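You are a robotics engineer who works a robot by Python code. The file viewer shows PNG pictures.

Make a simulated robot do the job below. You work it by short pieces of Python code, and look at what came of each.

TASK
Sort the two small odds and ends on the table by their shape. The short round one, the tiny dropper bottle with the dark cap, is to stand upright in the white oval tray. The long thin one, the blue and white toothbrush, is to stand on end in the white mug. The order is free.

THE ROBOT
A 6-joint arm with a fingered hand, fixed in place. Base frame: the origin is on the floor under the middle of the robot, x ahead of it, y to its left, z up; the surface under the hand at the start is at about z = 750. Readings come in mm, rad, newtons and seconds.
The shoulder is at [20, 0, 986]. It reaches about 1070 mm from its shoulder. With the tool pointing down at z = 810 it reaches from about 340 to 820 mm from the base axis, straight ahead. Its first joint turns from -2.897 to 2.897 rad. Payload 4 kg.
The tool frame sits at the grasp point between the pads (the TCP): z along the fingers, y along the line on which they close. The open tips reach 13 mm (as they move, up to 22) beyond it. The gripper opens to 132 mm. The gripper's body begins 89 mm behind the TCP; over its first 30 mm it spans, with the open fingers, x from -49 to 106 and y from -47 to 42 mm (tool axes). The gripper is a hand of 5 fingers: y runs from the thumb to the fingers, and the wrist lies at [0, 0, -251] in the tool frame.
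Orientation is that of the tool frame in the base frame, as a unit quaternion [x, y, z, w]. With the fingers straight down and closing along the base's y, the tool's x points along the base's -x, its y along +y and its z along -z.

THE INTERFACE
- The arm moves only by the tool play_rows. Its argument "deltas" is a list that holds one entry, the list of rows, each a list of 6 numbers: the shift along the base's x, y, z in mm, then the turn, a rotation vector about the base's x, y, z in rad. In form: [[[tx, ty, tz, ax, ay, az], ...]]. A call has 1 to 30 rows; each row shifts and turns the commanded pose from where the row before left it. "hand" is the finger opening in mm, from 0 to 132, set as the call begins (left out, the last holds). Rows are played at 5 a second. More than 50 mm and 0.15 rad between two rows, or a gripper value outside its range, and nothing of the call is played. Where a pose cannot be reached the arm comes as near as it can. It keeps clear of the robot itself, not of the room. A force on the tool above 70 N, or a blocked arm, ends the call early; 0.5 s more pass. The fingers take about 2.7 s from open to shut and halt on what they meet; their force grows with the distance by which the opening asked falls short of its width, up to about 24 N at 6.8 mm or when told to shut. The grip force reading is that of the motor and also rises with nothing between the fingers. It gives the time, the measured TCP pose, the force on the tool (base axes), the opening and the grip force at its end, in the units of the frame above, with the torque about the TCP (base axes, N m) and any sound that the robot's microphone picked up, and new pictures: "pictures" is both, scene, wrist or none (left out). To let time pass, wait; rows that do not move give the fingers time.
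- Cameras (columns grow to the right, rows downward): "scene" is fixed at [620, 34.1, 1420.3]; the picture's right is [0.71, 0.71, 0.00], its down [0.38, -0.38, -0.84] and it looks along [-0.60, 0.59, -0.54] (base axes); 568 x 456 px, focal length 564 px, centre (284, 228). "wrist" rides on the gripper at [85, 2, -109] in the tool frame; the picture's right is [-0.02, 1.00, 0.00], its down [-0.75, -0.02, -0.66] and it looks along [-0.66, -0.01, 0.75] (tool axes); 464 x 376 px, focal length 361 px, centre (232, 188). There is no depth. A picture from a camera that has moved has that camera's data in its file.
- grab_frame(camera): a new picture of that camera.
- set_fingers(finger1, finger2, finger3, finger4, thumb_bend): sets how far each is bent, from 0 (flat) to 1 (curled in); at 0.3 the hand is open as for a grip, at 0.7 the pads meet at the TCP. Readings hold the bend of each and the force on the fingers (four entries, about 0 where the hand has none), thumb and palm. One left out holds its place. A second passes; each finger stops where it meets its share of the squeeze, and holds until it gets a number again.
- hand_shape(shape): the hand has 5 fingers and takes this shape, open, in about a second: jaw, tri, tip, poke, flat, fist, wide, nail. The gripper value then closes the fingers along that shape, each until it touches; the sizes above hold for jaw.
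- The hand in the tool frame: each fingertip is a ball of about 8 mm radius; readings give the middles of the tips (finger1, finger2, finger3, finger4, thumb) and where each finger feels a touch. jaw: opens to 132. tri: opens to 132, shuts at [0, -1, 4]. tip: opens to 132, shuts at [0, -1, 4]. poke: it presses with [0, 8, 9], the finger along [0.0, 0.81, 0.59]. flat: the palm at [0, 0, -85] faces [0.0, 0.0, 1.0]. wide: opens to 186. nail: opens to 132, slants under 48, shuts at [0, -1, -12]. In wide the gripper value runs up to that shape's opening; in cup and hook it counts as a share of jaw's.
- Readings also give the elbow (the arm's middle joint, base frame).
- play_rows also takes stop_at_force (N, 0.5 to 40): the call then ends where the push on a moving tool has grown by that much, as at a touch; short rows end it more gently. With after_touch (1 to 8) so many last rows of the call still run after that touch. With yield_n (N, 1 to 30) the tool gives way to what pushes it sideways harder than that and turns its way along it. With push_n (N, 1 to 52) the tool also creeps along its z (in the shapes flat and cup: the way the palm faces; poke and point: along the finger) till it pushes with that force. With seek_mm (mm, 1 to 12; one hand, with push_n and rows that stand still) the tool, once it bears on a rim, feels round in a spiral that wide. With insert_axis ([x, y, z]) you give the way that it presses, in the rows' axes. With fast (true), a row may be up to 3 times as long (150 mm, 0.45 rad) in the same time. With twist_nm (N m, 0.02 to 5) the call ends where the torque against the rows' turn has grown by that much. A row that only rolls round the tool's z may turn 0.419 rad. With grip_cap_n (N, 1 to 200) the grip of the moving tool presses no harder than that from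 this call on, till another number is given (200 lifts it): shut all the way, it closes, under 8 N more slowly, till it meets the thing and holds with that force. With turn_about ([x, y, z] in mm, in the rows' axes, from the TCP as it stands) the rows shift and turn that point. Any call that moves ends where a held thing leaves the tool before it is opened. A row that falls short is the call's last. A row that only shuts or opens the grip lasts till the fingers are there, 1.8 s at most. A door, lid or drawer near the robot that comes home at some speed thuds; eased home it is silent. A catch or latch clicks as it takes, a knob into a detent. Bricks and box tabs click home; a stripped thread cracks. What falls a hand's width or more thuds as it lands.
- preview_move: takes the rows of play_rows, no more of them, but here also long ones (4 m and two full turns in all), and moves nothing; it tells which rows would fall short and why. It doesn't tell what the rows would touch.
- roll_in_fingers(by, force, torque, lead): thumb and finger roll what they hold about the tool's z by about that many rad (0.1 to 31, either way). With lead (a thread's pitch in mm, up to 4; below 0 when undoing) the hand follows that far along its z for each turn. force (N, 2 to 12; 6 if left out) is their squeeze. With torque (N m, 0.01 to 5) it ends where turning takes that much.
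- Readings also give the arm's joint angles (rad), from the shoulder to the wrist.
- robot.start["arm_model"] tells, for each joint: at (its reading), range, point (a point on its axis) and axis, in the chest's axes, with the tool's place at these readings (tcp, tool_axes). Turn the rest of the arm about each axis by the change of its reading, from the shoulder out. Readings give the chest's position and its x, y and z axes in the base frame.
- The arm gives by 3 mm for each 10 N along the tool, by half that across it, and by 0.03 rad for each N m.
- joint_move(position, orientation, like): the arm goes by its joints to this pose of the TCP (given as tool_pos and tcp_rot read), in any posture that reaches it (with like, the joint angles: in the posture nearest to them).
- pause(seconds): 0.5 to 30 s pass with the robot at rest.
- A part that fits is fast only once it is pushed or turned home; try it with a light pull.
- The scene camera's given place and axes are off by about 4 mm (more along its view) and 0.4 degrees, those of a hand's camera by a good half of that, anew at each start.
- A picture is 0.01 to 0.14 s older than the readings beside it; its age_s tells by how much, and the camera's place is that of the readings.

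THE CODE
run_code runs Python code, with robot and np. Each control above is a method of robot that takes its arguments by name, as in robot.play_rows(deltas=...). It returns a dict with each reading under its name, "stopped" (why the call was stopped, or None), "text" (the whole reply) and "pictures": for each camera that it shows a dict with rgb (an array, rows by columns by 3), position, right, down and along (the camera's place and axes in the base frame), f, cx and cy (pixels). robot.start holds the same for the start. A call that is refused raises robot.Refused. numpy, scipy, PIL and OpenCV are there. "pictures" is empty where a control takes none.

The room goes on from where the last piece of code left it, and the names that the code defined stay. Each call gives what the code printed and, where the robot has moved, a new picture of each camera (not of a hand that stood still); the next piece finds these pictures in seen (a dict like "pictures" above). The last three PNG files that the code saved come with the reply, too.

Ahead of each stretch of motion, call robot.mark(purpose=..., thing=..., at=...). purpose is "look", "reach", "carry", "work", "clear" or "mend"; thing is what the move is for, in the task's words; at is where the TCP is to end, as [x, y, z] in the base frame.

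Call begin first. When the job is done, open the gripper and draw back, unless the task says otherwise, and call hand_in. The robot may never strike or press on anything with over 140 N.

Request:
begin()

```text
The code runs in /workdir/runs/start0.
clock: 0.0
tool_pos: [44.5, 544.6, 1148.8]
tcp_rot: [0.0, 1.0, 0.0, 0.001]
contact_force: [0.0, -0.3, 1.3]
wrist_torque: [-0.04, -0.03, 0.03]
width: 131.7
gripper_force: 0.0
shape: jaw
bend: [0.3, 0.3, 0.3, 0.3, 0.3]
finger forces: [0.0, 0.0, 0.0, 0.0, 0.1, 0.1]
fingertips: [[35.4, 73.7, 5.1], [12.1, 74.1, 5.6], [-12.1, 74.2, 5.7], [-35.6, 73.6, 4.9], [-0.1, -76.1, 2.5]]
joint angles: [-1.525, 0.332, 0.0, 1.358, 0.0, 1.452, -0.044]
elbow: [30.3, 185.7, 1404.8]
chest position: [-0.9, 1.2, 984.7]
chest axes: [[1.0, 0.0, 0.0], [0.0, 1.0, 0.0], [0.0, 0.0, 1.0]]
at 0 s; pictures: scene, wrist
```

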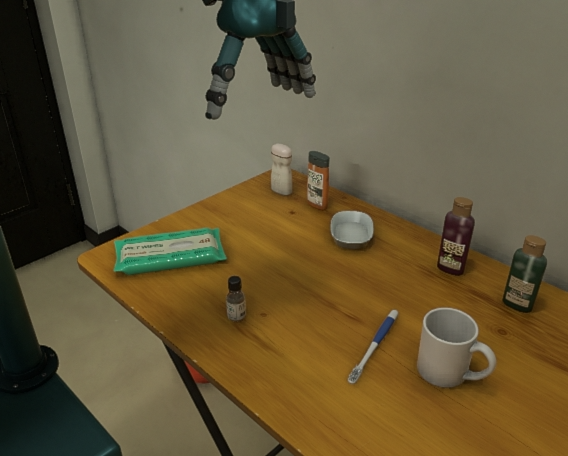

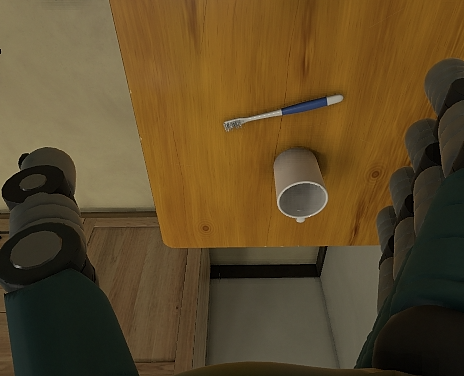

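```python
from PIL import Image
import pprint
S=robot.start
for k,v in S.items():
    if k!='pictures': print(k, v)
for c,p in S['pictures'].items():
    print(c,{k:v for k,v in p.items() if k!='rgb'})
    im=Image.fromarray(p['rgb']); im.resize((im.width*3,im.height*3),Image.LANCZOS).save(f'{c}_big.png')
```

```text
stopped None
text clock: 0.0
tool_pos: [44.5, 544.6, 1148.8]
tcp_rot: [0.0, 1.0, 0.0, 0.001]
contact_force: [0.0, -0.3, 1.3]
wrist_torque: [-0.04, -0.03, 0.03]
width: 131.7
gripper_force: 0.0
shape: jaw
bend: [0.3, 0.3, 0.3, 0.3, 0.3]
finger forces: [0.0, 0.0, 0.0, 0.0, 0.1, 0.1]
fingertips: [[35.4, 73.7, 5.1], [12.1, 74.1, 5.6], [-12.1, 74.2, 5.7], [-35.6, 73.6, 4.9], [-0.1, -76.1, 2.5]]
joint angles: [-1.525, 0.332, 0.0, 1.358, 0.0, 1.452, -0.044]
elbow: [30.3, 185.7, 1404.8]
chest position: [-0.9, 1.2, 984.7]
chest axes: [[1.0, 0.0, 0.0], [0.0, 1.0, 0.0], [0.0, 0.0, 1.0]]
clock 0.0
tool_pos [44.5, 544.6, 1148.8]
tcp_rot [0.0, 1.0, 0.0, 0.001]
contact_force [0.0, -0.3, 1.3]
wrist_torque [-0.04, -0.03, 0.03]
width 131.7
gripper_force 0.0
shape jaw
bend [0.3, 0.3, 0.3, 0.3, 0.3]
finger forces [0.0, 0.0, 0.0, 0.0, 0.1, 0.1]
fingertips [[35.4, 73.7, 5.1], [12.1, 74.1, 5.6], [-12.1, 74.2, 5.7], [-35.6, 73.6, 4.9], [-0.1, -76.1, 2.5]]
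joint angles [-1.525, 0.332, 0.0, 1.358, 0.0, 1.452, -0.044]
elbow [30.3, 185.7, 1404.8]
chest position [-0.9, 1.2, 984.7]
chest axes [[1.0, 0.0, 0.0], [0.0, 1.0, 0.0], [0.0, 0.0, 1.0]]
arm_model {'at': [-1.52612, 0.33161, 0.0, 1.35839, -0.00087, 1.45159, -0.04398], 'range': [[-2.86234, 2.86234], [-1.46608, 2.05949], [0.0, 0.0], [0.03491, 2.56563], [-1.46608, 1.46608], [-2.00713, 2.00713], [-3.00197, 3.00197]], 'point': [[20.0, 0.0, -176.1], [20.0, 0.0, 0.0], [22.0, 44.4, 129.0], [28.3, 186.0, 416.8], [40.6, 461.8, 424.4], [44.3, 545.2, 414.4], [44.3, 545.2, 344.4]], 'axis': [[0.0, 0.0, -1.0], [-0.999, 0.0447, 0.0], [0.0, 0.0, 0.0], [-0.999, 0.0447, 0.0], [-0.0053, -0.1189, -0.9929], [-0.999, 0.0438, 0.0001], [-0.0001, 0.0, -1.0]], 'slides': [False, False, False, False, False, False, False], 'tcp': [44.3, 545.2, 163.0], 'tool_axes': [[-1.0, -0.0001, 0.0001], [-0.0001, 1.0, 0.0], [-0.0001, 0.0, -1.0]]}
scene {'position': array([ 620. ,   34.1, 1420.3]), 'right': array([0.7059, 0.7084, 0.    ]), 'down': array([ 0.3822, -0.3809, -0.8419]), 'along': array([-0.5964,  0.5943, -0.5396]), 'f': 564.0, 'cx': 284.0, 'cy': 228.0, 'age_s': 0.13}
wrist {'position': array([ -39.5,  546.7, 1256.6]), 'right': array([0.0215, 0.9998, 0.0011]), 'down': array([ 0.7523, -0.0169,  0.6586]), 'along': array([ 0.6584, -0.0133, -0.7525]), 'f': 361.0, 'cx': 232.0, 'cy': 188.0, 'age_s': 0.124}
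at 0 s; pictures: scene_big.png, wrist_big.png
```

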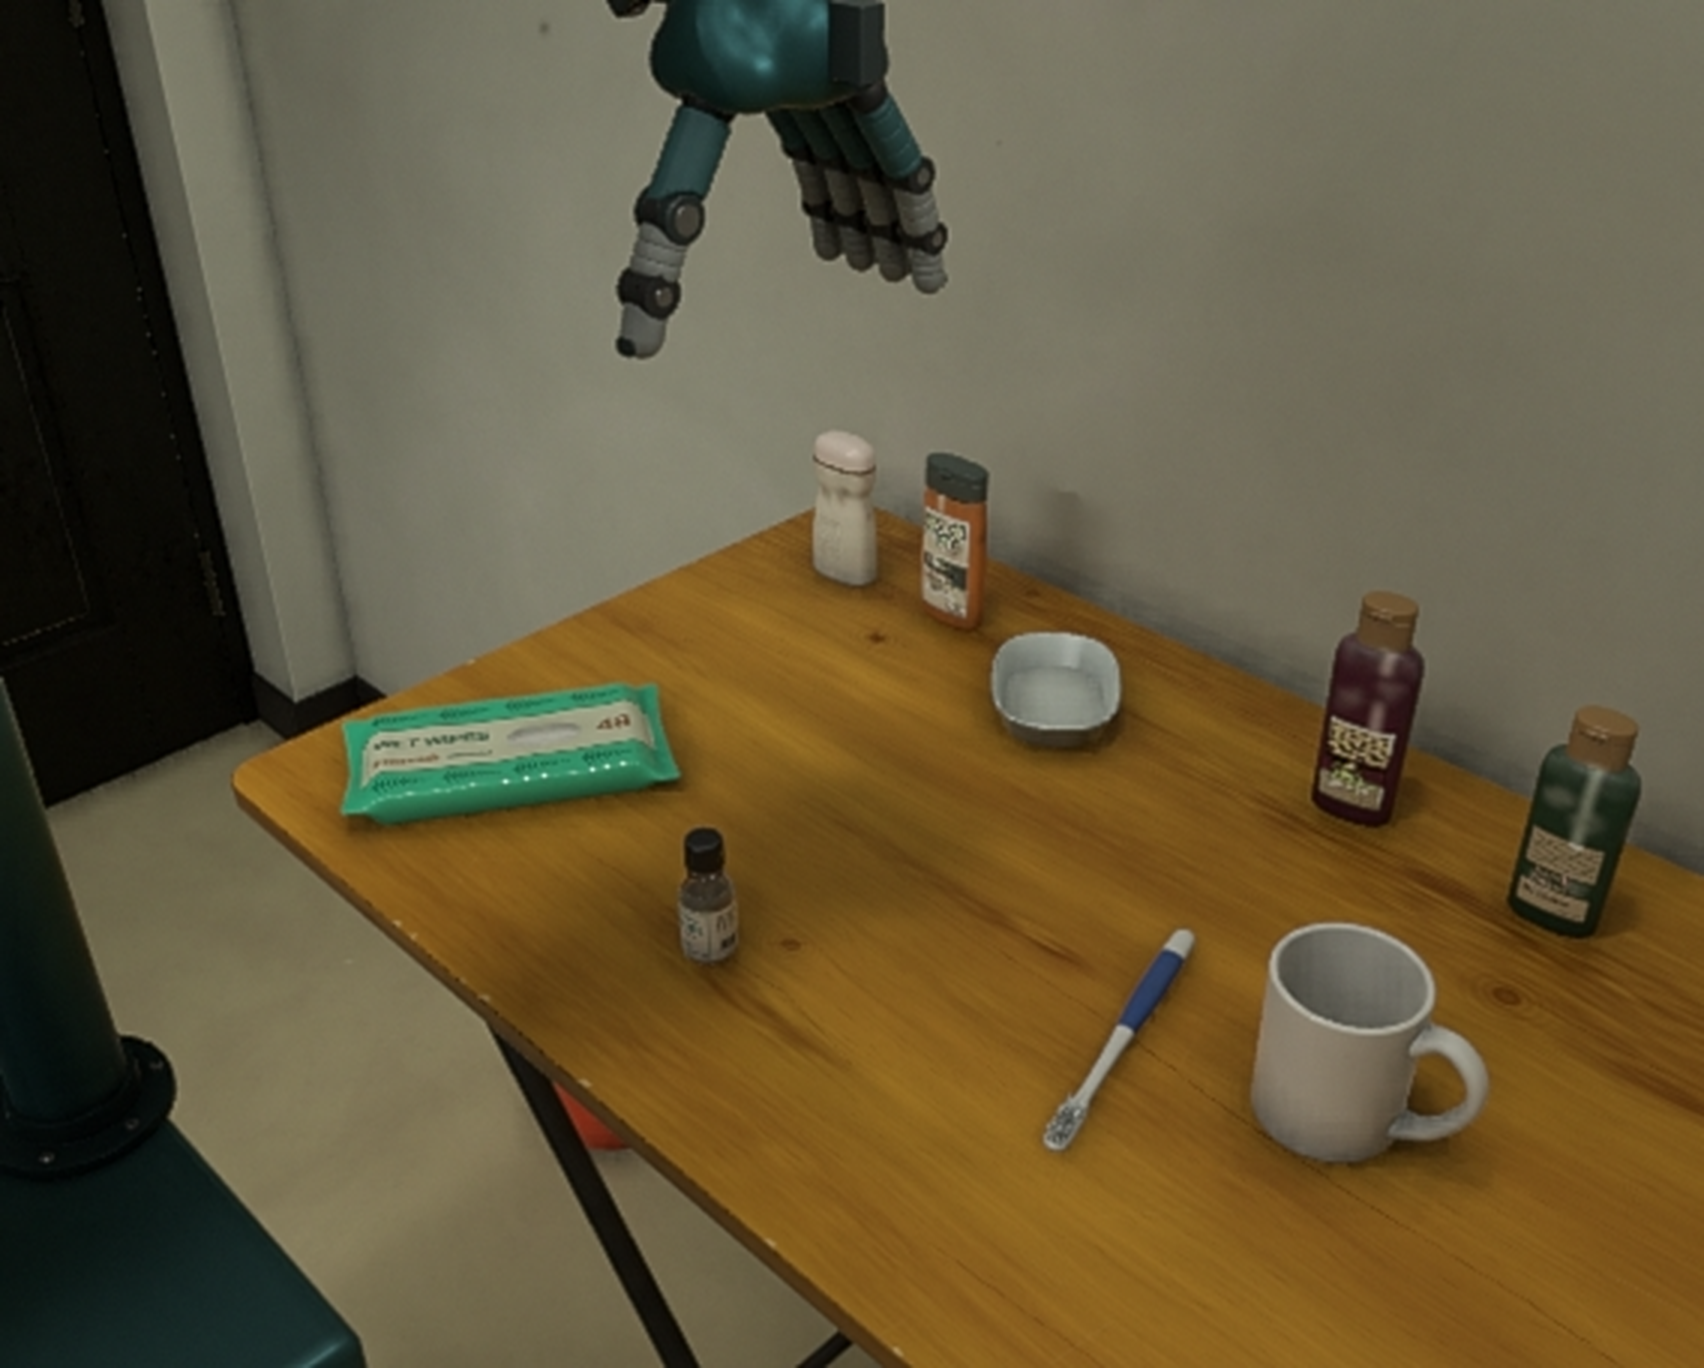

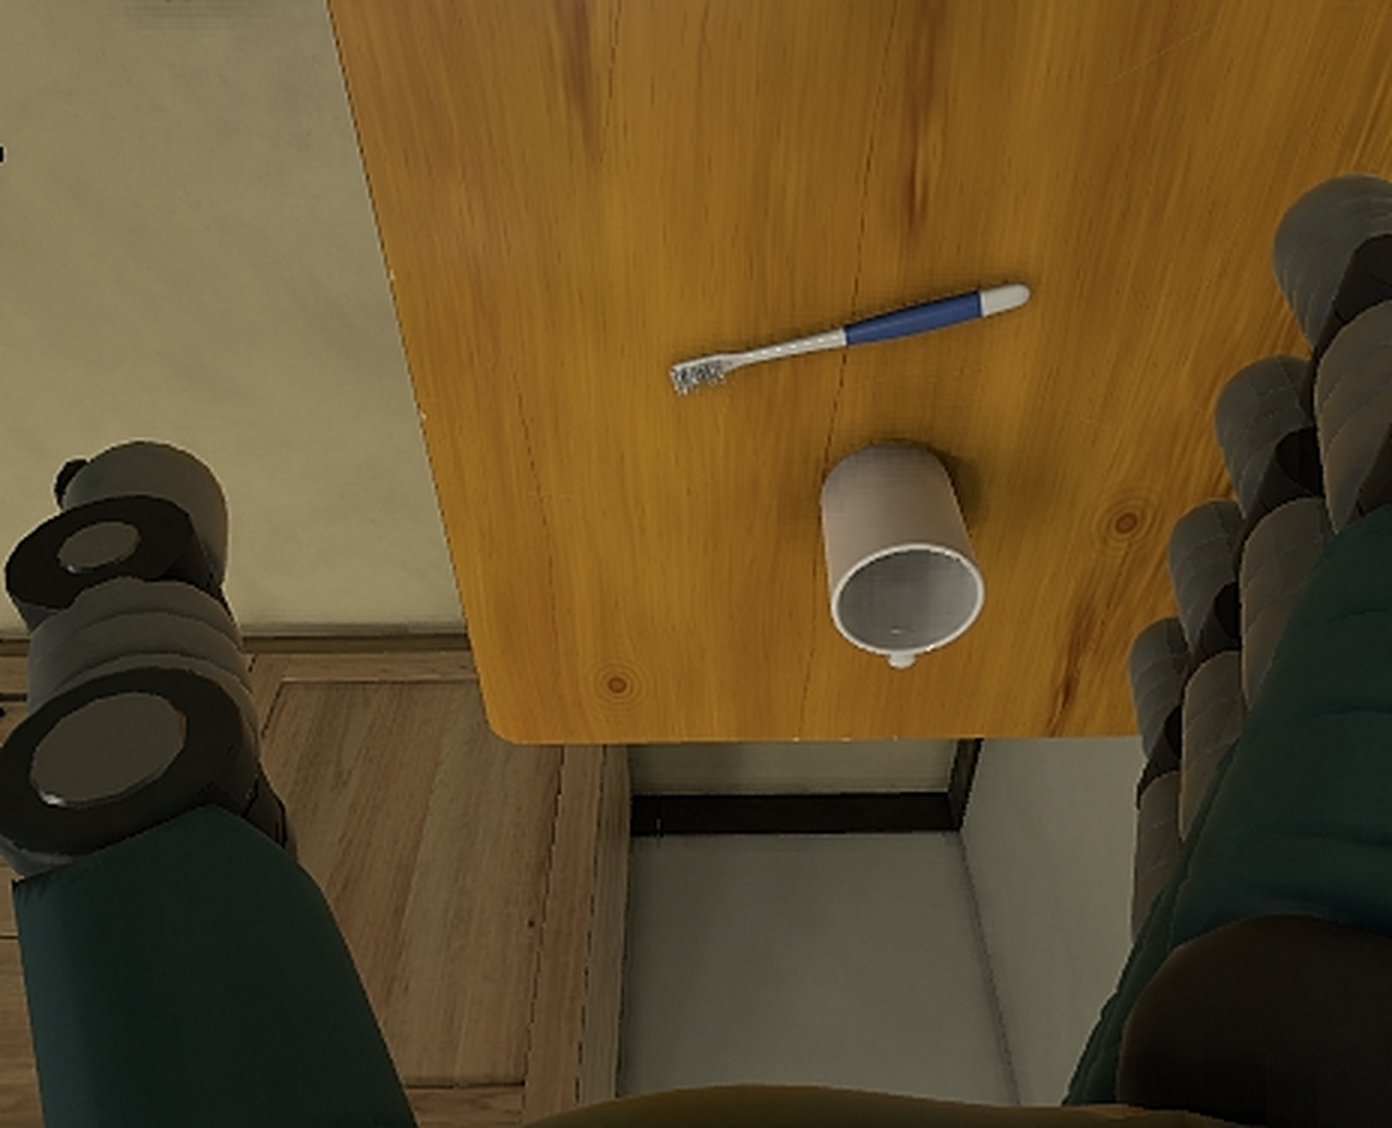

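```python
from scipy.spatial.transform import Rotation as R
from PIL import ImageDraw
def ray(p,u,v):
    d=np.array(p['along'])+(u-p['cx'])/p['f']*np.array(p['right'])+(v-p['cy'])/p['f']*np.array(p['down'])
    return np.array(p['position'],float), d/np.linalg.norm(d)
def onz(p,u,v,z):
    o,d=ray(p,u,v); return o+d*(z-o[2])/d[2]
def proj(p,X):
    q=np.array(X,float)-p['position']; z=q@p['along']
    return np.array([p['cx']+p['f']*(q@p['right'])/z,p['cy']+p['f']*(q@p['down'])/z])
def tri(*obs):
    A=np.zeros((3,3));b=np.zeros(3);rs=[]
    for p,u,v in obs:
        o,d=ray(p,u,v);M=np.eye(3)-np.outer(d,d);A+=M;b+=M@o;rs.append((o,M))
    X=np.linalg.solve(A,b)
    return X.round(1),[round(float(np.linalg.norm(M@(X-o))),1) for o,M in rs]
def crop(p,box,s,name,pts=None,grid=10):
    im=Image.fromarray(p['rgb']).crop(box); im=im.resize((im.width*s,im.height*s),Image.BICUBIC)
    d=ImageDraw.Draw(im)
    for u in range((box[0]//grid+1)*grid,box[2],grid):
        x=(u-box[0])*s; d.line([x,0,x,8],fill=(255,255,0)); d.text((x+2,8),str(u),fill=(255,255,0))
    for v in range((box[1]//grid+1)*grid,box[3],grid):
        y=(v-box[1])*s; d.line([0,y,8,y],fill=(255,255,0)); d.text((10,y-4),str(v),fill=(255,255,0))
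    if pts is not None:
        for X in pts:
            u,v=proj(p,X); x=(u-box[0])*s;y=(v-box[1])*s
            d.ellipse([x-2,y-2,x+2,y+2],fill=(255,0,0))
    im.save(name)
sc=S['pictures']['scene']; w0=S['pictures']['wrist']
print('knot',tri((sc,1505/3,995/3),(w0,1126/3,523/3)))
print('butt',tri((sc,1186/3,932/3),(w0,1030/3,292/3)))
print('blue1',tri((sc,1174/3,953/3),(w0,980/3,303/3)))
print('blue2',tri((sc,1127/3,1028/3),(w0,845/3,336/3)))
print('head',tri((sc,1053/3,1147/3),(w0,671/3,374/3)))
print('mug rim',tri((sc,1352/3,977/3),(w0,908/3,599/3)))
crop(sc,(205,260,265,330),12,'a.png'); crop(sc,(320,200,390,260),12,'b.png'); crop(sc,(335,295,505,400),7,'c.png')
```

```text
knot (array([376. , 797.7, 753.2]), [2.0, 2.0])
butt (array([219.6, 710. , 758.6]), [0.9, 0.9])
blue1 (array([225.7, 687. , 759.5]), [2.6, 2.6])
blue2 (array([243.3, 620. , 758.6]), [2.2, 2.2])
head (array([266.3, 528.9, 754.2]), [2.0, 2.0])
mug rim (array([349.6, 650.9, 844.6]), [2.1, 2.1])
at 0 s; pictures: a.png, b.png, c.png
```

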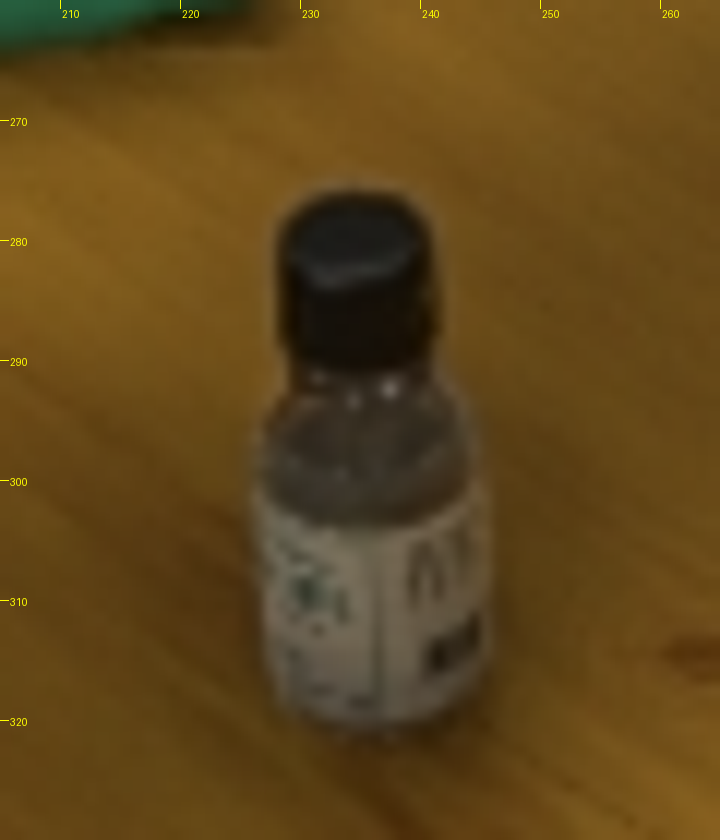

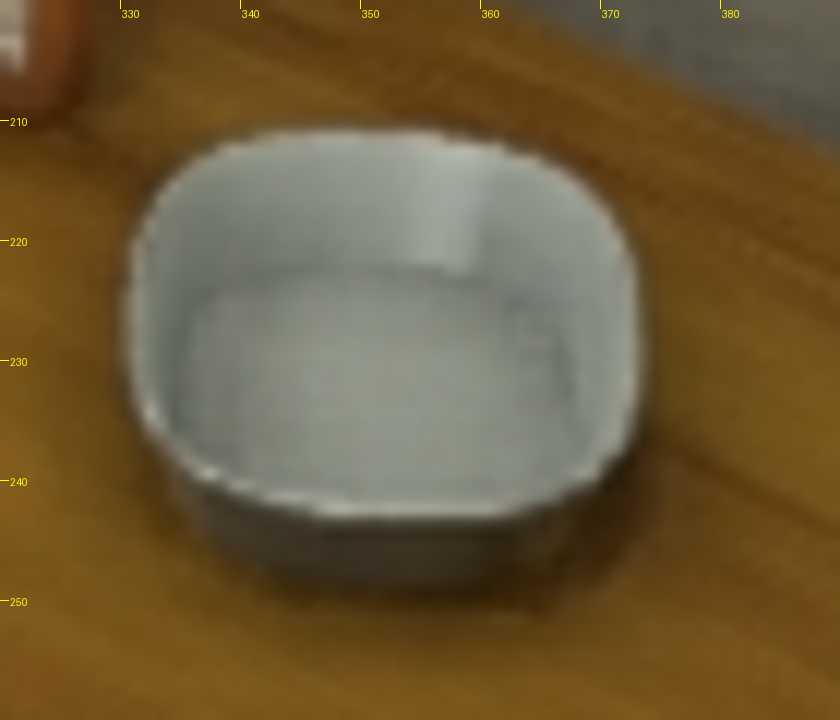

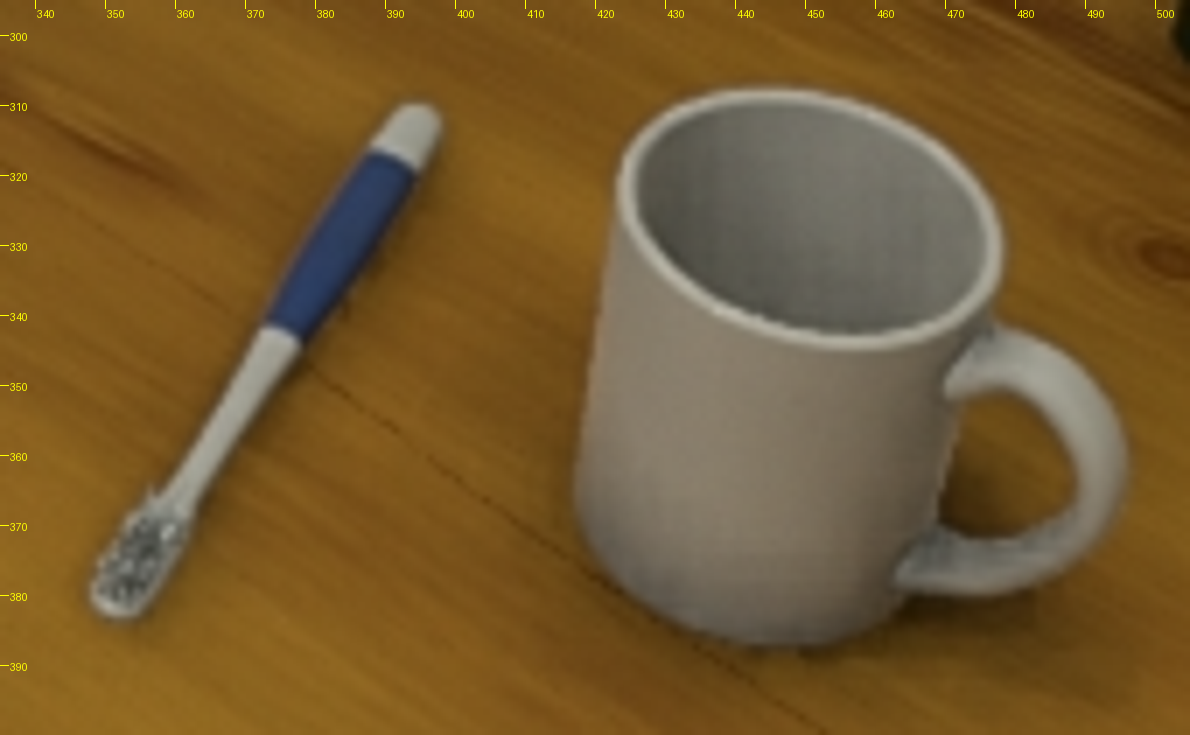

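```python
zt=751
b=onz(sc,236.4,314.8,zt); print('bottle base',b)
for h in (55,60,65,70,75): print(h,proj(sc,b+[0,0,h]))
dist=(b-sc['position'])@sc['along']; print('mm/px',dist/564, 19.2*dist/564, 13*dist/564*.96)
rim=[(330.7,226),(332,218),(336,213.5),(343,211.3),(352,211),(360,212.3),(367,215.5),(371.5,220),(373.2,228),(372,236),(368,240.5),(361,242.7),(350,242.6),(342,241),(336,238.5),(332,234)]
for z in (775,780):
    P=np.array([onz(sc,u,v,z) for u,v in rim]); c=(P.max(0)+P.min(0))/2; print(z,c,P.round(0)[:,:2].tolist())
print('tray floor',onz(sc,351.5,235,753), 'front bottom',onz(sc,353,249,751),'back floor',onz(sc,351,222,754))
for n,(u,v) in dict(white=(282,190),orange=(317,204),purple=(451,268),green=(518,305),w1=(114,271),w2=(226,259),w3=(219,232),w4=(115,243),tc=(79,260),tc2=(280,167),te=(567,293),tf=(300,455)).items(): print(n,onz(sc,u,v,zt).round(0))
mr=[(423.8,321),(430,311.5),(445,308.3),(460,311),(472,319),(477,330),(472,340),(458,344),(442,341),(429,332)]
P=np.array([onz(sc,u,v,844.6) for u,v in mr]); print(P.round(0))
def circ(P):
    A=np.c_[2*P[:,0],2*P[:,1],np.ones(len(P))]; s=np.linalg.lstsq(A,(P[:,:2]**2).sum(1),rcond=None)[0]; return s[:2],np.sqrt(s[2]+s[0]**2+s[1]**2)
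print(circ(P))
crop(w0,(215,80,355,230),8,'a.png')
```

```text
bottle base [ 22.72799776 510.0854276  751.        ]
55 [234.93963452 290.52611782]
60 [234.80287551 288.2474401 ]
65 [234.66535192 285.95602293]
70 [234.52705732 283.6517592 ]
75 [234.3879852  281.33454055]
mm/px 1.7734848258139215 34.050908655627296 22.13309062615774
775 [  3.87062912 851.14055958 775.        ] [[-29.0, 821.0], [-48.0, 847.0], [-54.0, 868.0], [-49.0, 886.0], [-36.0, 901.0], [-20.0, 910.0], [-1.0, 910.0], [18.0, 902.0], [40.0, 879.0], [57.0, 852.0], [62.0, 833.0], [57.0, 817.0], [41.0, 801.0], [26.0, 794.0], [11.0, 792.0], [-6.0, 799.0]]
780 [  8.64460534 844.80985634 780.        ] [[-24.0, 815.0], [-43.0, 841.0], [-49.0, 862.0], [-44.0, 880.0], [-31.0, 895.0], [-15.0, 903.0], [4.0, 903.0], [23.0, 895.0], [45.0, 872.0], [62.0, 846.0], [66.0, 827.0], [61.0, 811.0], [45.0, 795.0], [30.0, 788.0], [16.0, 787.0], [-1.0, 793.0]]
tray floor [  4.71496119 852.20278731 753.        ] front bottom [ 38.78178829 815.74512219 751.        ] back floor [-28.67755686 891.08527621 754.        ]
white [-246.  890.  751.]
orange [-139.  900.  751.]
purple [218. 902. 751.]
green [363. 889. 751.]
w1 [-245.  424.  751.]
w2 [-120.  606.  751.]
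w3 [-208.  660.  751.]
w4 [-330.  477.  751.]
tc [-327.  393.  751.]
tc2 [-339.  975.  751.]
te [412. 986. 751.]
tf [298. 385. 751.]
[[316. 634. 845.]
 [311. 659. 845.]
 [323. 682. 845.]
 [342. 693. 845.]
 [365. 690. 845.]
 [382. 673. 845.]
 [388. 649. 845.]
 [378. 627. 845.]
 [358. 616. 845.]
 [335. 619. 845.]]
(array([349.15201728, 654.23932387]), np.float64(38.70730311516567))
at 0 s; pictures: a.png
```

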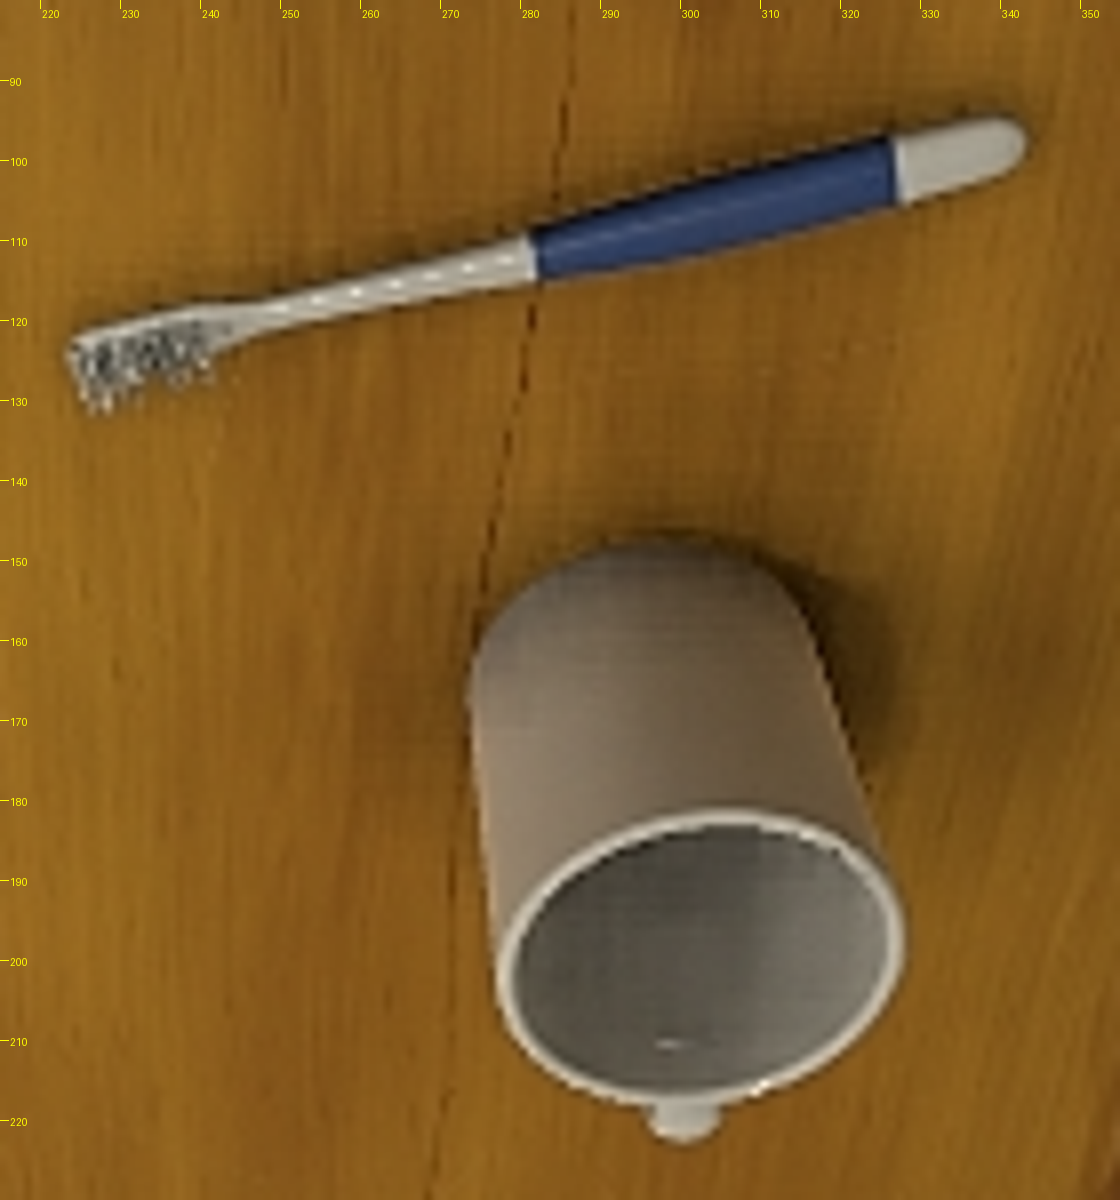

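```python
from scipy.optimize import least_squares
AM=S['arm_model']; chest=np.array([0,0,986.])
def fk(q):
    Rm=np.eye(3); t=np.zeros(3); pts=[]
    for i in range(7):
        a=np.array(AM['axis'][i]); p=np.array(AM['point'][i]); pts.append(Rm@p+t+chest)
        if np.linalg.norm(a)<.5: continue
        Ri=R.from_rotvec(a/np.linalg.norm(a)*(q[i]-AM['at'][i])).as_matrix()
        t=t+Rm@(p-Ri@p); Rm=Rm@Ri
    return Rm@np.array(AM['tcp'])+t+chest, Rm@np.array(AM['tool_axes']).T, pts
idx=[0,1,3,4,5,6]; rng=np.array(AM['range'])[idx]
def ik(P,Rt,q0):
    def f(x):
        q=np.zeros(7);q[idx]=x;p,Rm,_=fk(q)
        return np.r_[p-P,300*R.from_matrix(Rm@Rt.T).as_rotvec()]
    s=least_squares(f,np.clip(np.array(q0)[idx],rng[:,0]+1e-3,rng[:,1]-1e-3),bounds=(rng[:,0],rng[:,1]))
    q=np.zeros(7);q[idx]=s.x;return q,np.linalg.norm(s.fun)
def frame(z,x):
    z=np.array(z,float);z/=np.linalg.norm(z);x=np.array(x,float);x-=z*(x@z);x/=np.linalg.norm(x);return np.c_[x,np.cross(z,x),z]
rad=np.radians
q0=np.array(S['joint angles'])
for t in (10,15,20):
  for sg in (1,-1):
    Rt=frame([0,np.sin(rad(t)),-np.cos(rad(t))],[0,sg,0])
    for P in ([23,510,816],[5,850,870],[5,850,818]):
        q,e=ik(P,Rt,q0);print(t,sg,P,q.round(2),round(e,1))
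d=np.array([219.6-266.3,710-528.9,0]);d/=np.linalg.norm(d)
for sg in (1,-1):
    Rg=frame([0,0,-1],sg*d); qg,e=ik([248,601,745],Rg,q0); print('grasp',sg,qg.round(2),round(e,1))
    for az in (-45,-30,-15,0,15,30,60):
        for pit in (10,20):
            z=[np.cos(rad(az))*np.cos(rad(pit)),np.sin(rad(az))*np.cos(rad(pit)),-np.sin(rad(pit))]
            Rp=frame(z,[0,0,-sg])
            out=[]
            for zz in (980,865):
                q,e=ik([360,652,zz],Rp,qg); out+= [q.round(2),round(e,1)]
            print('  ',az,pit,*out)
```

```text
10 1 [23, 510, 816] [-1.56  0.52  0.    2.13 -0.    0.32  1.56] 0.0
10 1 [5, 850, 870] [-1.59  1.32  0.    0.2   0.03  1.44  1.56] 0.9
10 1 [5, 850, 818] [-1.59  1.28  0.    0.44  0.01  1.25  1.58] 0.0
10 -1 [23, 510, 816] [-1.56  0.52  0.    2.13 -0.    0.32 -1.58] 0.0
10 -1 [5, 850, 870] [-1.59  1.32  0.    0.2   0.03  1.44 -1.58] 0.8
10 -1 [5, 850, 818] [-1.59  1.28  0.    0.44  0.01  1.25 -1.56] 0.0
15 1 [23, 510, 816] [-1.56  0.51  0.    2.19 -0.    0.18  1.56] 0.0
15 1 [5, 850, 870] [-1.59  1.12  0.    0.66  0.01  1.1   1.58] 0.0
15 1 [5, 850, 818] [-1.59  1.16  0.    0.72  0.01  1.    1.58] 0.0
15 -1 [23, 510, 816] [-1.56  0.51  0.    2.19 -0.    0.18 -1.58] 0.0
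15 -1 [5, 850, 870] [-1.59  1.12  0.    0.66  0.01  1.1  -1.56] 0.0
15 -1 [5, 850, 818] [-1.59  1.16  0.    0.72  0.01  1.   -1.56] 0.0
20 1 [23, 510, 816] [-1.56  0.49  0.    2.26 -0.    0.04  1.56] 0.0
20 1 [5, 850, 870] [-1.59  1.04  0.    0.85  0.01  0.9   1.58] 0.0
20 1 [5, 850, 818] [-1.59  1.09  0.    0.9   0.01  0.8   1.58] 0.0
20 -1 [23, 510, 816] [-1.56  0.49  0.    2.26 -0.    0.04 -1.58] 0.0
20 -1 [5, 850, 870] [-1.59  1.04  0.    0.85  0.01  0.9  -1.56] 0.0
20 -1 [5, 850, 818] [-1.59  1.09  0.    0.9   0.01  0.8  -1.56] 0.0
grasp 1 [-1.21  0.89  0.    1.54  0.    0.71  0.96] 0.0
   -45 10 [-1.47  1.03  0.    1.16  1.47  0.48 -0.73] 176.4 [-1.48  1.21  0.    1.09  1.47  0.52 -0.63] 158.8
   -45 20 [-1.47  1.02  0.    1.08  1.47  0.59 -0.74] 151.0 [-1.47  1.2   0.    1.    1.47  0.63 -0.65] 130.7
   -30 10 [-1.5   1.05  0.    1.14  1.47  0.36 -0.83] 117.4 [-1.51  1.23  0.    1.07  1.47  0.39 -0.72] 103.5
   -30 20 [-1.5   1.04  0.    1.05  1.47  0.48 -0.87] 94.5 [-1.5   1.23  0.    0.97  1.47  0.5  -0.77] 77.2
   -15 10 [-1.53  1.06  0.    1.14  1.47  0.25 -0.89] 55.9 [-1.53  1.25  0.    1.07  1.47  0.26 -0.76] 45.9
   -15 20 [-1.52  1.06  0.    1.03  1.47  0.39 -0.98] 34.2 [-1.53  1.25  0.    0.95  1.47  0.4  -0.87] 19.9
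   0 10 [-1.56  1.04  0.    1.25  1.44  0.12 -0.85] 0.0 [-1.56  1.22  0.    1.23  1.43  0.1  -0.68] 0.0
   0 20 [-1.54  0.97  0.    1.25  1.33  0.26 -0.9 ] 0.0 [-1.54  1.12  0.    1.29  1.28  0.2  -0.7 ] 0.0
   15 10 [-1.54  0.89  0.    1.61  1.25 -0.13 -0.69] 0.0 [-1.54  1.1   0.    1.59  1.28 -0.18 -0.51] 0.0
   15 20 [-1.51  0.81  0.    1.59  1.1   0.01 -0.79] 0.0 [-1.51  1.    0.    1.61  1.11 -0.08 -0.61] 0.0
   30 10 [-1.47  0.79  0.    1.85  1.08 -0.43 -0.67] 0.0 [-1.48  1.02  0.    1.82  1.18 -0.51 -0.46] 0.0
   30 20 [-1.44  0.7   0.    1.82  0.88 -0.27 -0.84] 0.0 [-1.45  0.91  0.    1.83  0.95 -0.4  -0.65] 0.0
   60 10 [-1.14  0.63  0.    2.07  0.16 -0.95 -1.43] 0.0 [-1.16  0.88  0.    2.06  0.29 -1.17 -1.28] 0.0
   60 20 [-1.13  0.56  0.    2.02  0.09 -0.67 -1.49] 0.0 [-1.13  0.79  0.    2.04  0.13 -0.9  -1.44] 0.0
grasp -1 [-1.21  0.89  0.    1.54  0.    0.71 -2.19] 0.0
   -45 10 [-1.57  0.98  0.    1.62  1.44  0.41 -3.  ] 262.4 [-1.56  1.13  0.    1.52  1.37  0.47 -3.  ] 233.2
   -45 20 [-1.55  0.9   0.    1.58  1.28  0.52 -3.  ] 244.4 [-1.53  1.06  0.    1.48  1.23  0.55 -3.  ] 211.5
   -30 10 [-1.59  1.    0.    1.74  1.47  0.19 -3.  ] 231.8 [-1.59  1.15  0.    1.63  1.41  0.24 -3.  ] 203.8
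   -30 20 [-1.58  0.91  0.    1.72  1.31  0.28 -3.  ] 224.6 [-1.57  1.07  0.    1.62  1.26  0.31 -3.  ] 192.3
   -15 10 [-1.6   0.99  0.    1.86  1.47 -0.02 -3.  ] 200.2 [-1.59  1.16  0.    1.73  1.45  0.02 -3.  ] 172.4
   -15 20 [-1.6   0.92  0.    1.85  1.35  0.04 -3.  ] 203.5 [-1.59  1.08  0.    1.75  1.29  0.07 -3.  ] 171.9
   0 10 [-1.58  0.97  0.    1.96  1.47 -0.23 -3.  ] 169.4 [-1.58  1.16  0.    1.84  1.47 -0.2  -3.  ] 140.7
   0 20 [-1.59  0.93  0.    1.98  1.4  -0.21 -3.  ] 182.1 [-1.58  1.09  0.    1.88  1.34 -0.18 -3.  ] 151.1
   15 10 [-1.55  0.95  0.    2.06  1.47 -0.46 -3.  ] 141.8 [-1.55  1.14  0.    1.94  1.47 -0.43 -3.  ] 111.6
   15 20 [-1.55  0.94  0.    2.1   1.45 -0.46 -3.  ] 161.5 [-1.55  1.1   0.    2.    1.39 -0.44 -3.  ] 130.9
   30 10 [-1.49  0.93  0.    2.14  1.47 -0.72 -3.  ] 120.1 [-1.49  1.12  0.    2.03  1.47 -0.69 -3.  ] 88.7
   30 20 [-1.49  0.92  0.    2.2   1.47 -0.73 -3.  ] 143.8 [-1.49  1.11  0.    2.09  1.47 -0.73 -3.  ] 112.4
   60 10 [-1.3   0.91  0.    2.21  1.47 -1.33 -3.  ] 104.7 [-1.31  1.1   0.    2.11  1.47 -1.31 -3.  ] 80.2
   60 20 [-1.32  0.9   0.    2.28  1.47 -1.31 -3.  ] 134.5 [-1.32  1.08  0.    2.19  1.47 -1.3  -3.  ] 104.4
at 0 s; pictures: none, as the robot has not moved
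```

```python
from scipy.spatial.transform import Slerp
from scipy.interpolate import PchipInterpolator
last=S
def cur(): return np.array(last['tool_pos'],float), R.from_quat(last['tcp_rot']).as_matrix()
def rows_from(Ps,Rs):
    return [[*map(float,(Ps[i+1]-Ps[i])),*map(float,R.from_matrix(Rs[i+1]@Rs[i].T).as_rotvec())] for i in range(len(Ps)-1)]
def ease(n,a=0.25):
    t=(np.arange(n)+.5)/n; v=np.minimum(1,np.minimum(t,1-t)/a+0.12); return np.r_[0,np.cumsum(v)/v.sum()]
def path(wps,vmax=42,wmax=0.135,n=None,start=None):
    """smooth path through waypoints [(P,Rm)...] from the current pose"""
    P0,R0=start or cur(); Ps=[P0]+[np.array(p,float) for p,_ in wps]; Rs=[R0]+[r for _,r in wps]
    c=[max(np.linalg.norm(Ps[i+1]-Ps[i])/vmax,np.linalg.norm(R.from_matrix(Rs[i+1]@Rs[i].T).as_rotvec())/wmax,1e-3) for i in range(len(wps))]
    s=np.r_[0,np.cumsum(c)]; fp=PchipInterpolator(s,np.array(Ps)); fr=Slerp(s,R.from_matrix(np.array(Rs)))
    m=n or max(2,int(np.ceil(s[-1])))
    while True:
        u=np.clip(ease(m)*s[-1],0,s[-1]); PP=fp(u); RR=fr(u).as_matrix(); rows=rows_from(PP,RR); A=np.array(rows)
        if n or (np.linalg.norm(A[:,:3],axis=1).max()<=min(49,vmax*1.12) and np.linalg.norm(A[:,3:],axis=1).max()<=min(.148,wmax*1.1)): return rows,PP,RR
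        m+=1
def show(r):
    for k in ('stopped','clock','tool_pos','tcp_rot','contact_force','width','gripper_force','finger forces','fingertips','joint angles'):
        print(k,r.get(k))
    for k in r:
        if k not in S and k!='pictures': print('+',k,r[k])
def play(rows,quiet=False,**kw):
    global last
    last=robot.play_rows(deltas=[rows],**kw)
    if not quiet: show(last)
    return last
t=rad(15); Rb=frame([0,np.sin(t),-np.cos(t)],[0,1,0])
Pg=np.array([23,510,822.]); Ppre=Pg-Rb[:,2]*62
rows,PP,RR=path([(Ppre,Rb)]); print(len(rows),Ppre)
print(robot.preview_move(deltas=[rows])['text'])
robot.mark(purpose='reach',thing='tiny dropper bottle',at=Pg.tolist())
play(rows,hand=60)
```

```text
14 [ 23.         493.9532192  881.88740123]
every row is in reach
fingertips at the last pose, as now bent (base frame): [[97.0, 530.0, 886.0], [97.0, 507.0, 880.0], [97.0, 484.0, 874.0], [97.0, 462.0, 868.0], [-53.0, 495.0, 879.0]]
stopped None
clock 1.1
tool_pos [43.0, 541.9, 1131.7]
tcp_rot [0.056, 0.998, 0.009, -0.008]
contact_force [-0.5, -0.6, -0.9]
width 86.0
gripper_force 0.1
finger forces [0.0, 0.1, 0.1, 0.1, 0.0, 0.0]
fingertips [[35.2, 46.1, 5.3], [12.5, 45.7, 4.9], [-12.2, 45.8, 4.8], [-35.0, 46.0, 4.9], [0.0, -57.1, 2.9]]
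joint angles [-1.508, 0.318, 0.0, 1.429, -0.084, 1.377, 0.127]
+ out of reach, approached as far as the arm can row 3 (row 3: the arm would meet the robot's body; short by 19.0 mm and 0.122 rad)
+ joints allow a turn about the tool's z of [2.793, 0.0]
at 1 s; pictures: scene, wrist
```

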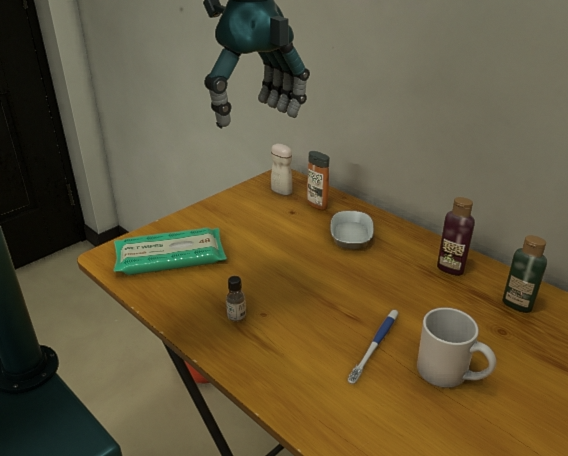

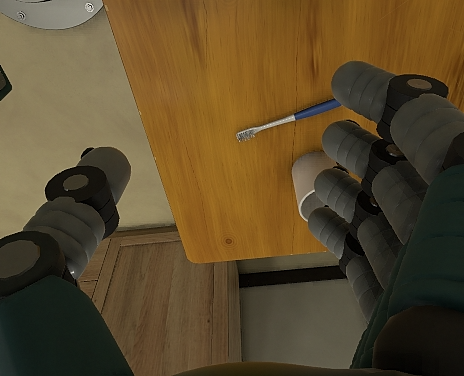

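```python
print(last['text'])
w1=last['pictures']
def Rty(tilt,yaw): # lean about base x, then roll about the tool's z
    return (R.from_rotvec([rad(tilt),0,0])*R.from_quat([0,1,0,0])*R.from_rotvec([0,0,rad(yaw)])).as_matrix()
print(np.abs(Rty(15,90)-Rb).max())
def jpath(PP,RR):
    q=np.array(last['joint angles'])
    for P,Rm in zip(PP,RR):
        q,e=ik(P,Rm,q); print(P.round(0),q.round(2),round(e,1))
rows,PP,RR=path([(Ppre,Rb)]); jpath(PP,RR); print(robot.preview_move(deltas=[rows])['text'])
P0,R0=cur()
for a in (0.14,-0.14):
    print(a,robot.preview_move(deltas=[[[0,0,0,0,0,a]]*10])['text'])
```

```text
clock: 1.1
tool_pos: [43.0, 541.9, 1131.7]
tcp_rot: [0.056, 0.998, 0.009, -0.008]
contact_force: [-0.5, -0.6, -0.9]
wrist_torque: [0.0, 0.01, -0.01]
width: 86.0
gripper_force: 0.1
shape: jaw
bend: [0.47, 0.47, 0.47, 0.47, 0.4]
finger forces: [0.0, 0.1, 0.1, 0.1, 0.0, 0.0]
fingertips: [[35.2, 46.1, 5.3], [12.5, 45.7, 4.9], [-12.2, 45.8, 4.8], [-35.0, 46.0, 4.9], [0.0, -57.1, 2.9]]
joint angles: [-1.508, 0.318, 0.0, 1.429, -0.084, 1.377, 0.127]
elbow: [30.0, 180.7, 1405.0]
out of reach, approached as far as the arm can: row 3 (row 3: the arm would meet the robot's body; short by 19.0 mm and 0.122 rad)
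joints allow a turn about the tool's z of: [2.793, 0.0]
chest position: [-0.9, 1.2, 984.7]
chest axes: [[1.0, 0.0, 0.0], [0.0, 1.0, 0.0], [0.0, 0.0, 1.0]]
1.700029006457271e-16
[  43.  542. 1132.] [-1.51  0.31  0.    1.43 -0.08  1.38  0.13] 0.0
[  42.  541. 1125.] [-1.5   0.31  0.    1.46 -0.09  1.35  0.18] 0.0
[  41.  538. 1111.] [-1.5   0.3   0.    1.51 -0.11  1.29  0.27] 0.0
[  40.  534. 1090.] [-1.5   0.29  0.    1.59 -0.12  1.21  0.39] 0.0
[  38.  529. 1066.] [-1.49  0.28  0.    1.67 -0.12  1.11  0.52] 0.0
[  36.  525. 1043.] [-1.49  0.27  0.    1.75 -0.11  1.01  0.65] 0.0
[  34.  520. 1019.] [-1.5   0.27  0.    1.83 -0.1   0.91  0.78] 0.0
[ 32. 516. 995.] [-1.5   0.27  0.    1.91 -0.09  0.81  0.91] 0.0
[ 30. 511. 971.] [-1.51  0.28  0.    1.97 -0.08  0.71  1.04] 0.0
[ 28. 506. 947.] [-1.52  0.29  0.    2.04 -0.06  0.61  1.17] 0.0
[ 26. 502. 923.] [-1.53  0.31  0.    2.1  -0.04  0.51  1.31] 0.0
[ 25. 498. 902.] [-1.55  0.33  0.    2.15 -0.02  0.42  1.44] 0.0
[ 24. 495. 888.] [-1.56  0.35  0.    2.18 -0.01  0.36  1.52] 0.0
[ 23. 494. 882.] [-1.56  0.35  0.    2.19 -0.    0.33  1.56] 0.0
would fall short: row 1, 2, 3, 4, 5, 6, 7, 8, 9, 10, 11, 12, 13 (row 1: the arm would meet the robot's body; short by 7.0 mm and 0.035 rad; another posture of the arm reaches the last pose)
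fingertips at the last pose, as now bent (base frame): [[61.0, 528.0, 884.0], [61.0, 506.0, 878.0], [61.0, 483.0, 871.0], [61.0, 461.0, 866.0], [-22.0, 494.0, 877.0]]
0.14 would fall short: row 1, 2, 3, 4 (row 1: the arm would meet the robot's body; short by 0.0 mm and 0.122 rad; another posture of the arm reaches the last pose)
fingertips at the last pose, as now bent (base frame): [[-5.0, 519.0, 1125.0], [1.0, 541.0, 1125.0], [8.0, 564.0, 1124.0], [14.0, 586.0, 1124.0], [84.0, 529.0, 1126.0]]
-0.14 every row is in reach
fingertips at the last pose, as now bent (base frame): [[79.0, 579.0, 1125.0], [80.0, 556.0, 1125.0], [82.0, 532.0, 1124.0], [83.0, 509.0, 1124.0], [-2.0, 539.0, 1126.0]]
at 2 s; pictures: scene, wrist
```

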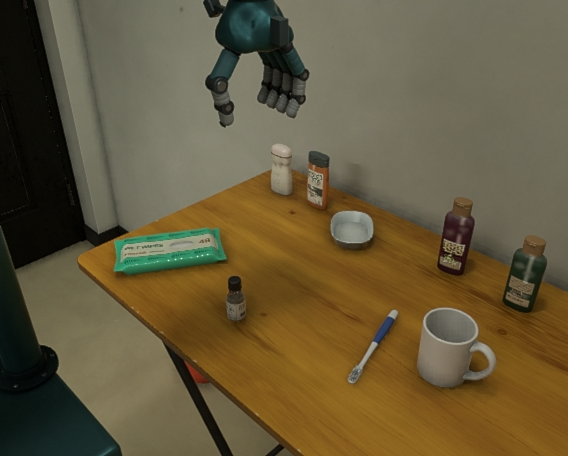

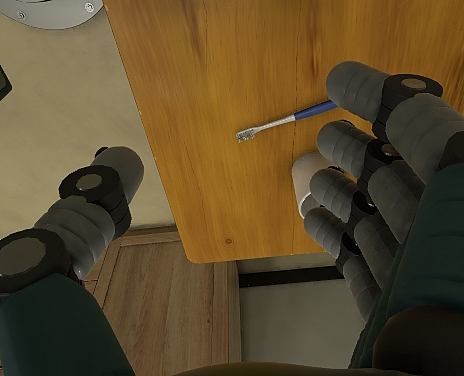

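```python
def pv(rows): return robot.preview_move(deltas=[rows])['text'].split('\n')[0]
for n,r in dict(down=[0,0,-30,0,0,0],down5=[0,0,-5,0,0,0],up=[0,0,10,0,0,0],yaw=[0,0,0,0,0,-.05],yawp=[0,0,0,0,0,.05],tx=[0,0,0,.03,0,0],ty=[0,0,0,0,.01,0],tym=[0,0,0,0,-.01,0],dy=[0,0,-20,0,0,-.12],zero=[0]*6).items():
    print(n,pv([r]*4))
def jrows(qg,n):
    qa=np.array(last['joint angles']); u=ease(n); F=[fk(qa+(qg-qa)*s) for s in u]
    return [f[0] for f in F],[f[1] for f in F]
qg,_=ik(Ppre,Rb,last['joint angles'])
PP,RR=jrows(qg,14); print('joint-line',pv(rows_from(PP,RR)))
rows,PP,RR=path([(Ppre,Rb)]); print('slerp',pv(rows))
```

```text
down every row is in reach
down5 every row is in reach
up would fall short: row 1, 2, 3, 4 (row 1: the arm would meet the robot's body; short by 10.0 mm and 0.0 rad; no clear posture reaches the last pose from here; it does with the tool turned by [-0.262, 0.035, 0.0] rad about the base axes)
yaw every row is in reach
yawp every row is in reach
tx every row is in reach
ty every row is in reach
tym every row is in reach
dy every row is in reach
zero every row is in reach
joint-line every row is in reach
slerp would fall short: row 1, 2, 3, 4, 5, 6, 7, 8, 9, 10, 11, 12, 13 (row 1: the arm would meet the robot's body; short by 7.0 mm and 0.035 rad; another posture of the arm reaches the last pose)
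at 2 s; pictures: scene, wrist
```

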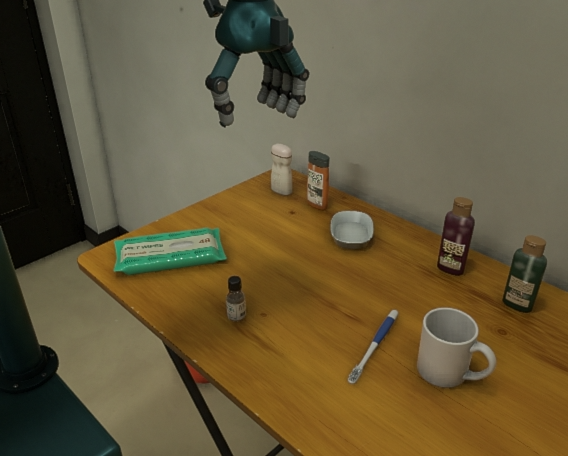

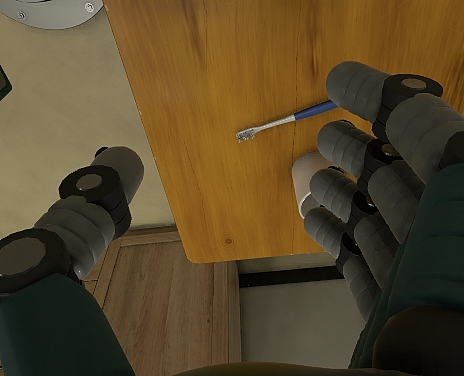

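```python
def jline(P,Rm,n=None,vmax=46,wmax=.145):
    P0,R0=cur(); qa,_=ik(P0,R0,last['joint angles']); qg,e=ik(np.array(P,float),Rm,qa); assert e<1,e
    m=n or 3
    while True:
        F=[fk(qa+(qg-qa)*s) for s in ease(m)]; PP=[f[0] for f in F]; RR=[f[1] for f in F]
        rows=rows_from(PP,RR);A=np.array(rows)
        if n or (np.linalg.norm(A[:,:3],axis=1).max()<=vmax and np.linalg.norm(A[:,3:],axis=1).max()<=wmax): return rows,PP,RR
        m+=1
rows,PP,RR=jline(Ppre,Rb); print(len(rows),np.round(PP)); t_=pv(rows); print(t_)
if t_.startswith('every'):
    robot.mark(purpose='reach',thing='tiny dropper bottle',at=Pg.tolist())
    play(rows,hand=60)
```

```text
13 [[  43.  542. 1132.]
 [  42.  543. 1124.]
 [  40.  546. 1108.]
 [  37.  549. 1083.]
 [  34.  550. 1056.]
 [  32.  549. 1030.]
 [  29.  546. 1005.]
 [  28.  541.  980.]
 [  26.  535.  957.]
 [  25.  526.  935.]
 [  24.  516.  914.]
 [  23.  505.  897.]
 [  23.  498.  887.]
 [  23.  494.  882.]]
every row is in reach
stopped None
clock 4.8
tool_pos [21.6, 493.9, 879.3]
tcp_rot [0.698, 0.704, 0.092, -0.093]
contact_force [-0.3, 0.0, -0.8]
width 59.7
gripper_force 0.0
finger forces [0.0, 0.0, 0.0, 0.0, 0.1, 0.1]
fingertips [[35.2, 37.6, 4.6], [11.8, 38.0, 4.8], [-12.3, 38.6, 5.0], [-34.3, 37.1, 4.9], [-0.8, -40.0, 3.1]]
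joint angles [-1.564, 0.358, 0.0, 2.196, -0.005, 0.326, 1.557]
+ joints allow a turn about the tool's z of [1.396, -4.538]
at 5 s; pictures: scene, wrist
```

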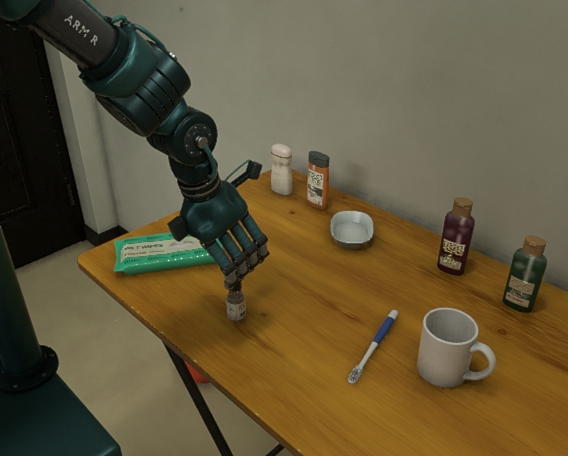

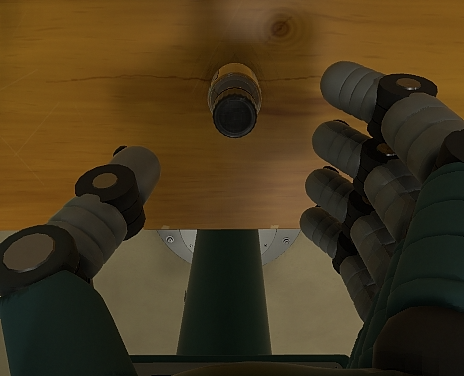

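```python
w2=seen['wrist']; print({k:v for k,v in w2.items() if k!='rgb'})
crop(w2,(195,5,305,150),7,'a.png')
print('cap top',tri((sc,234.5,280.2),(w2,235.3,116)))
print('knot',tri((sc,790/3,944/3),(w2,281.5,28.5)))
```

```text
{'position': array([  23.5,  547.9, 1007.8]), 'right': array([ 0.9999, -0.0096, -0.0066]), 'down': array([-0.0057, -0.8968,  0.4424]), 'along': array([-0.0102, -0.4423, -0.8968]), 'f': 361.0, 'cx': 232.0, 'cy': 188.0, 'age_s': 0.115}
cap top (array([ 25.9, 503.9, 834.3]), [3.3, 3.3])
knot (array([ 55.9, 539.6, 753.3]), [3.6, 3.6])
at 5 s; pictures: a.png
```

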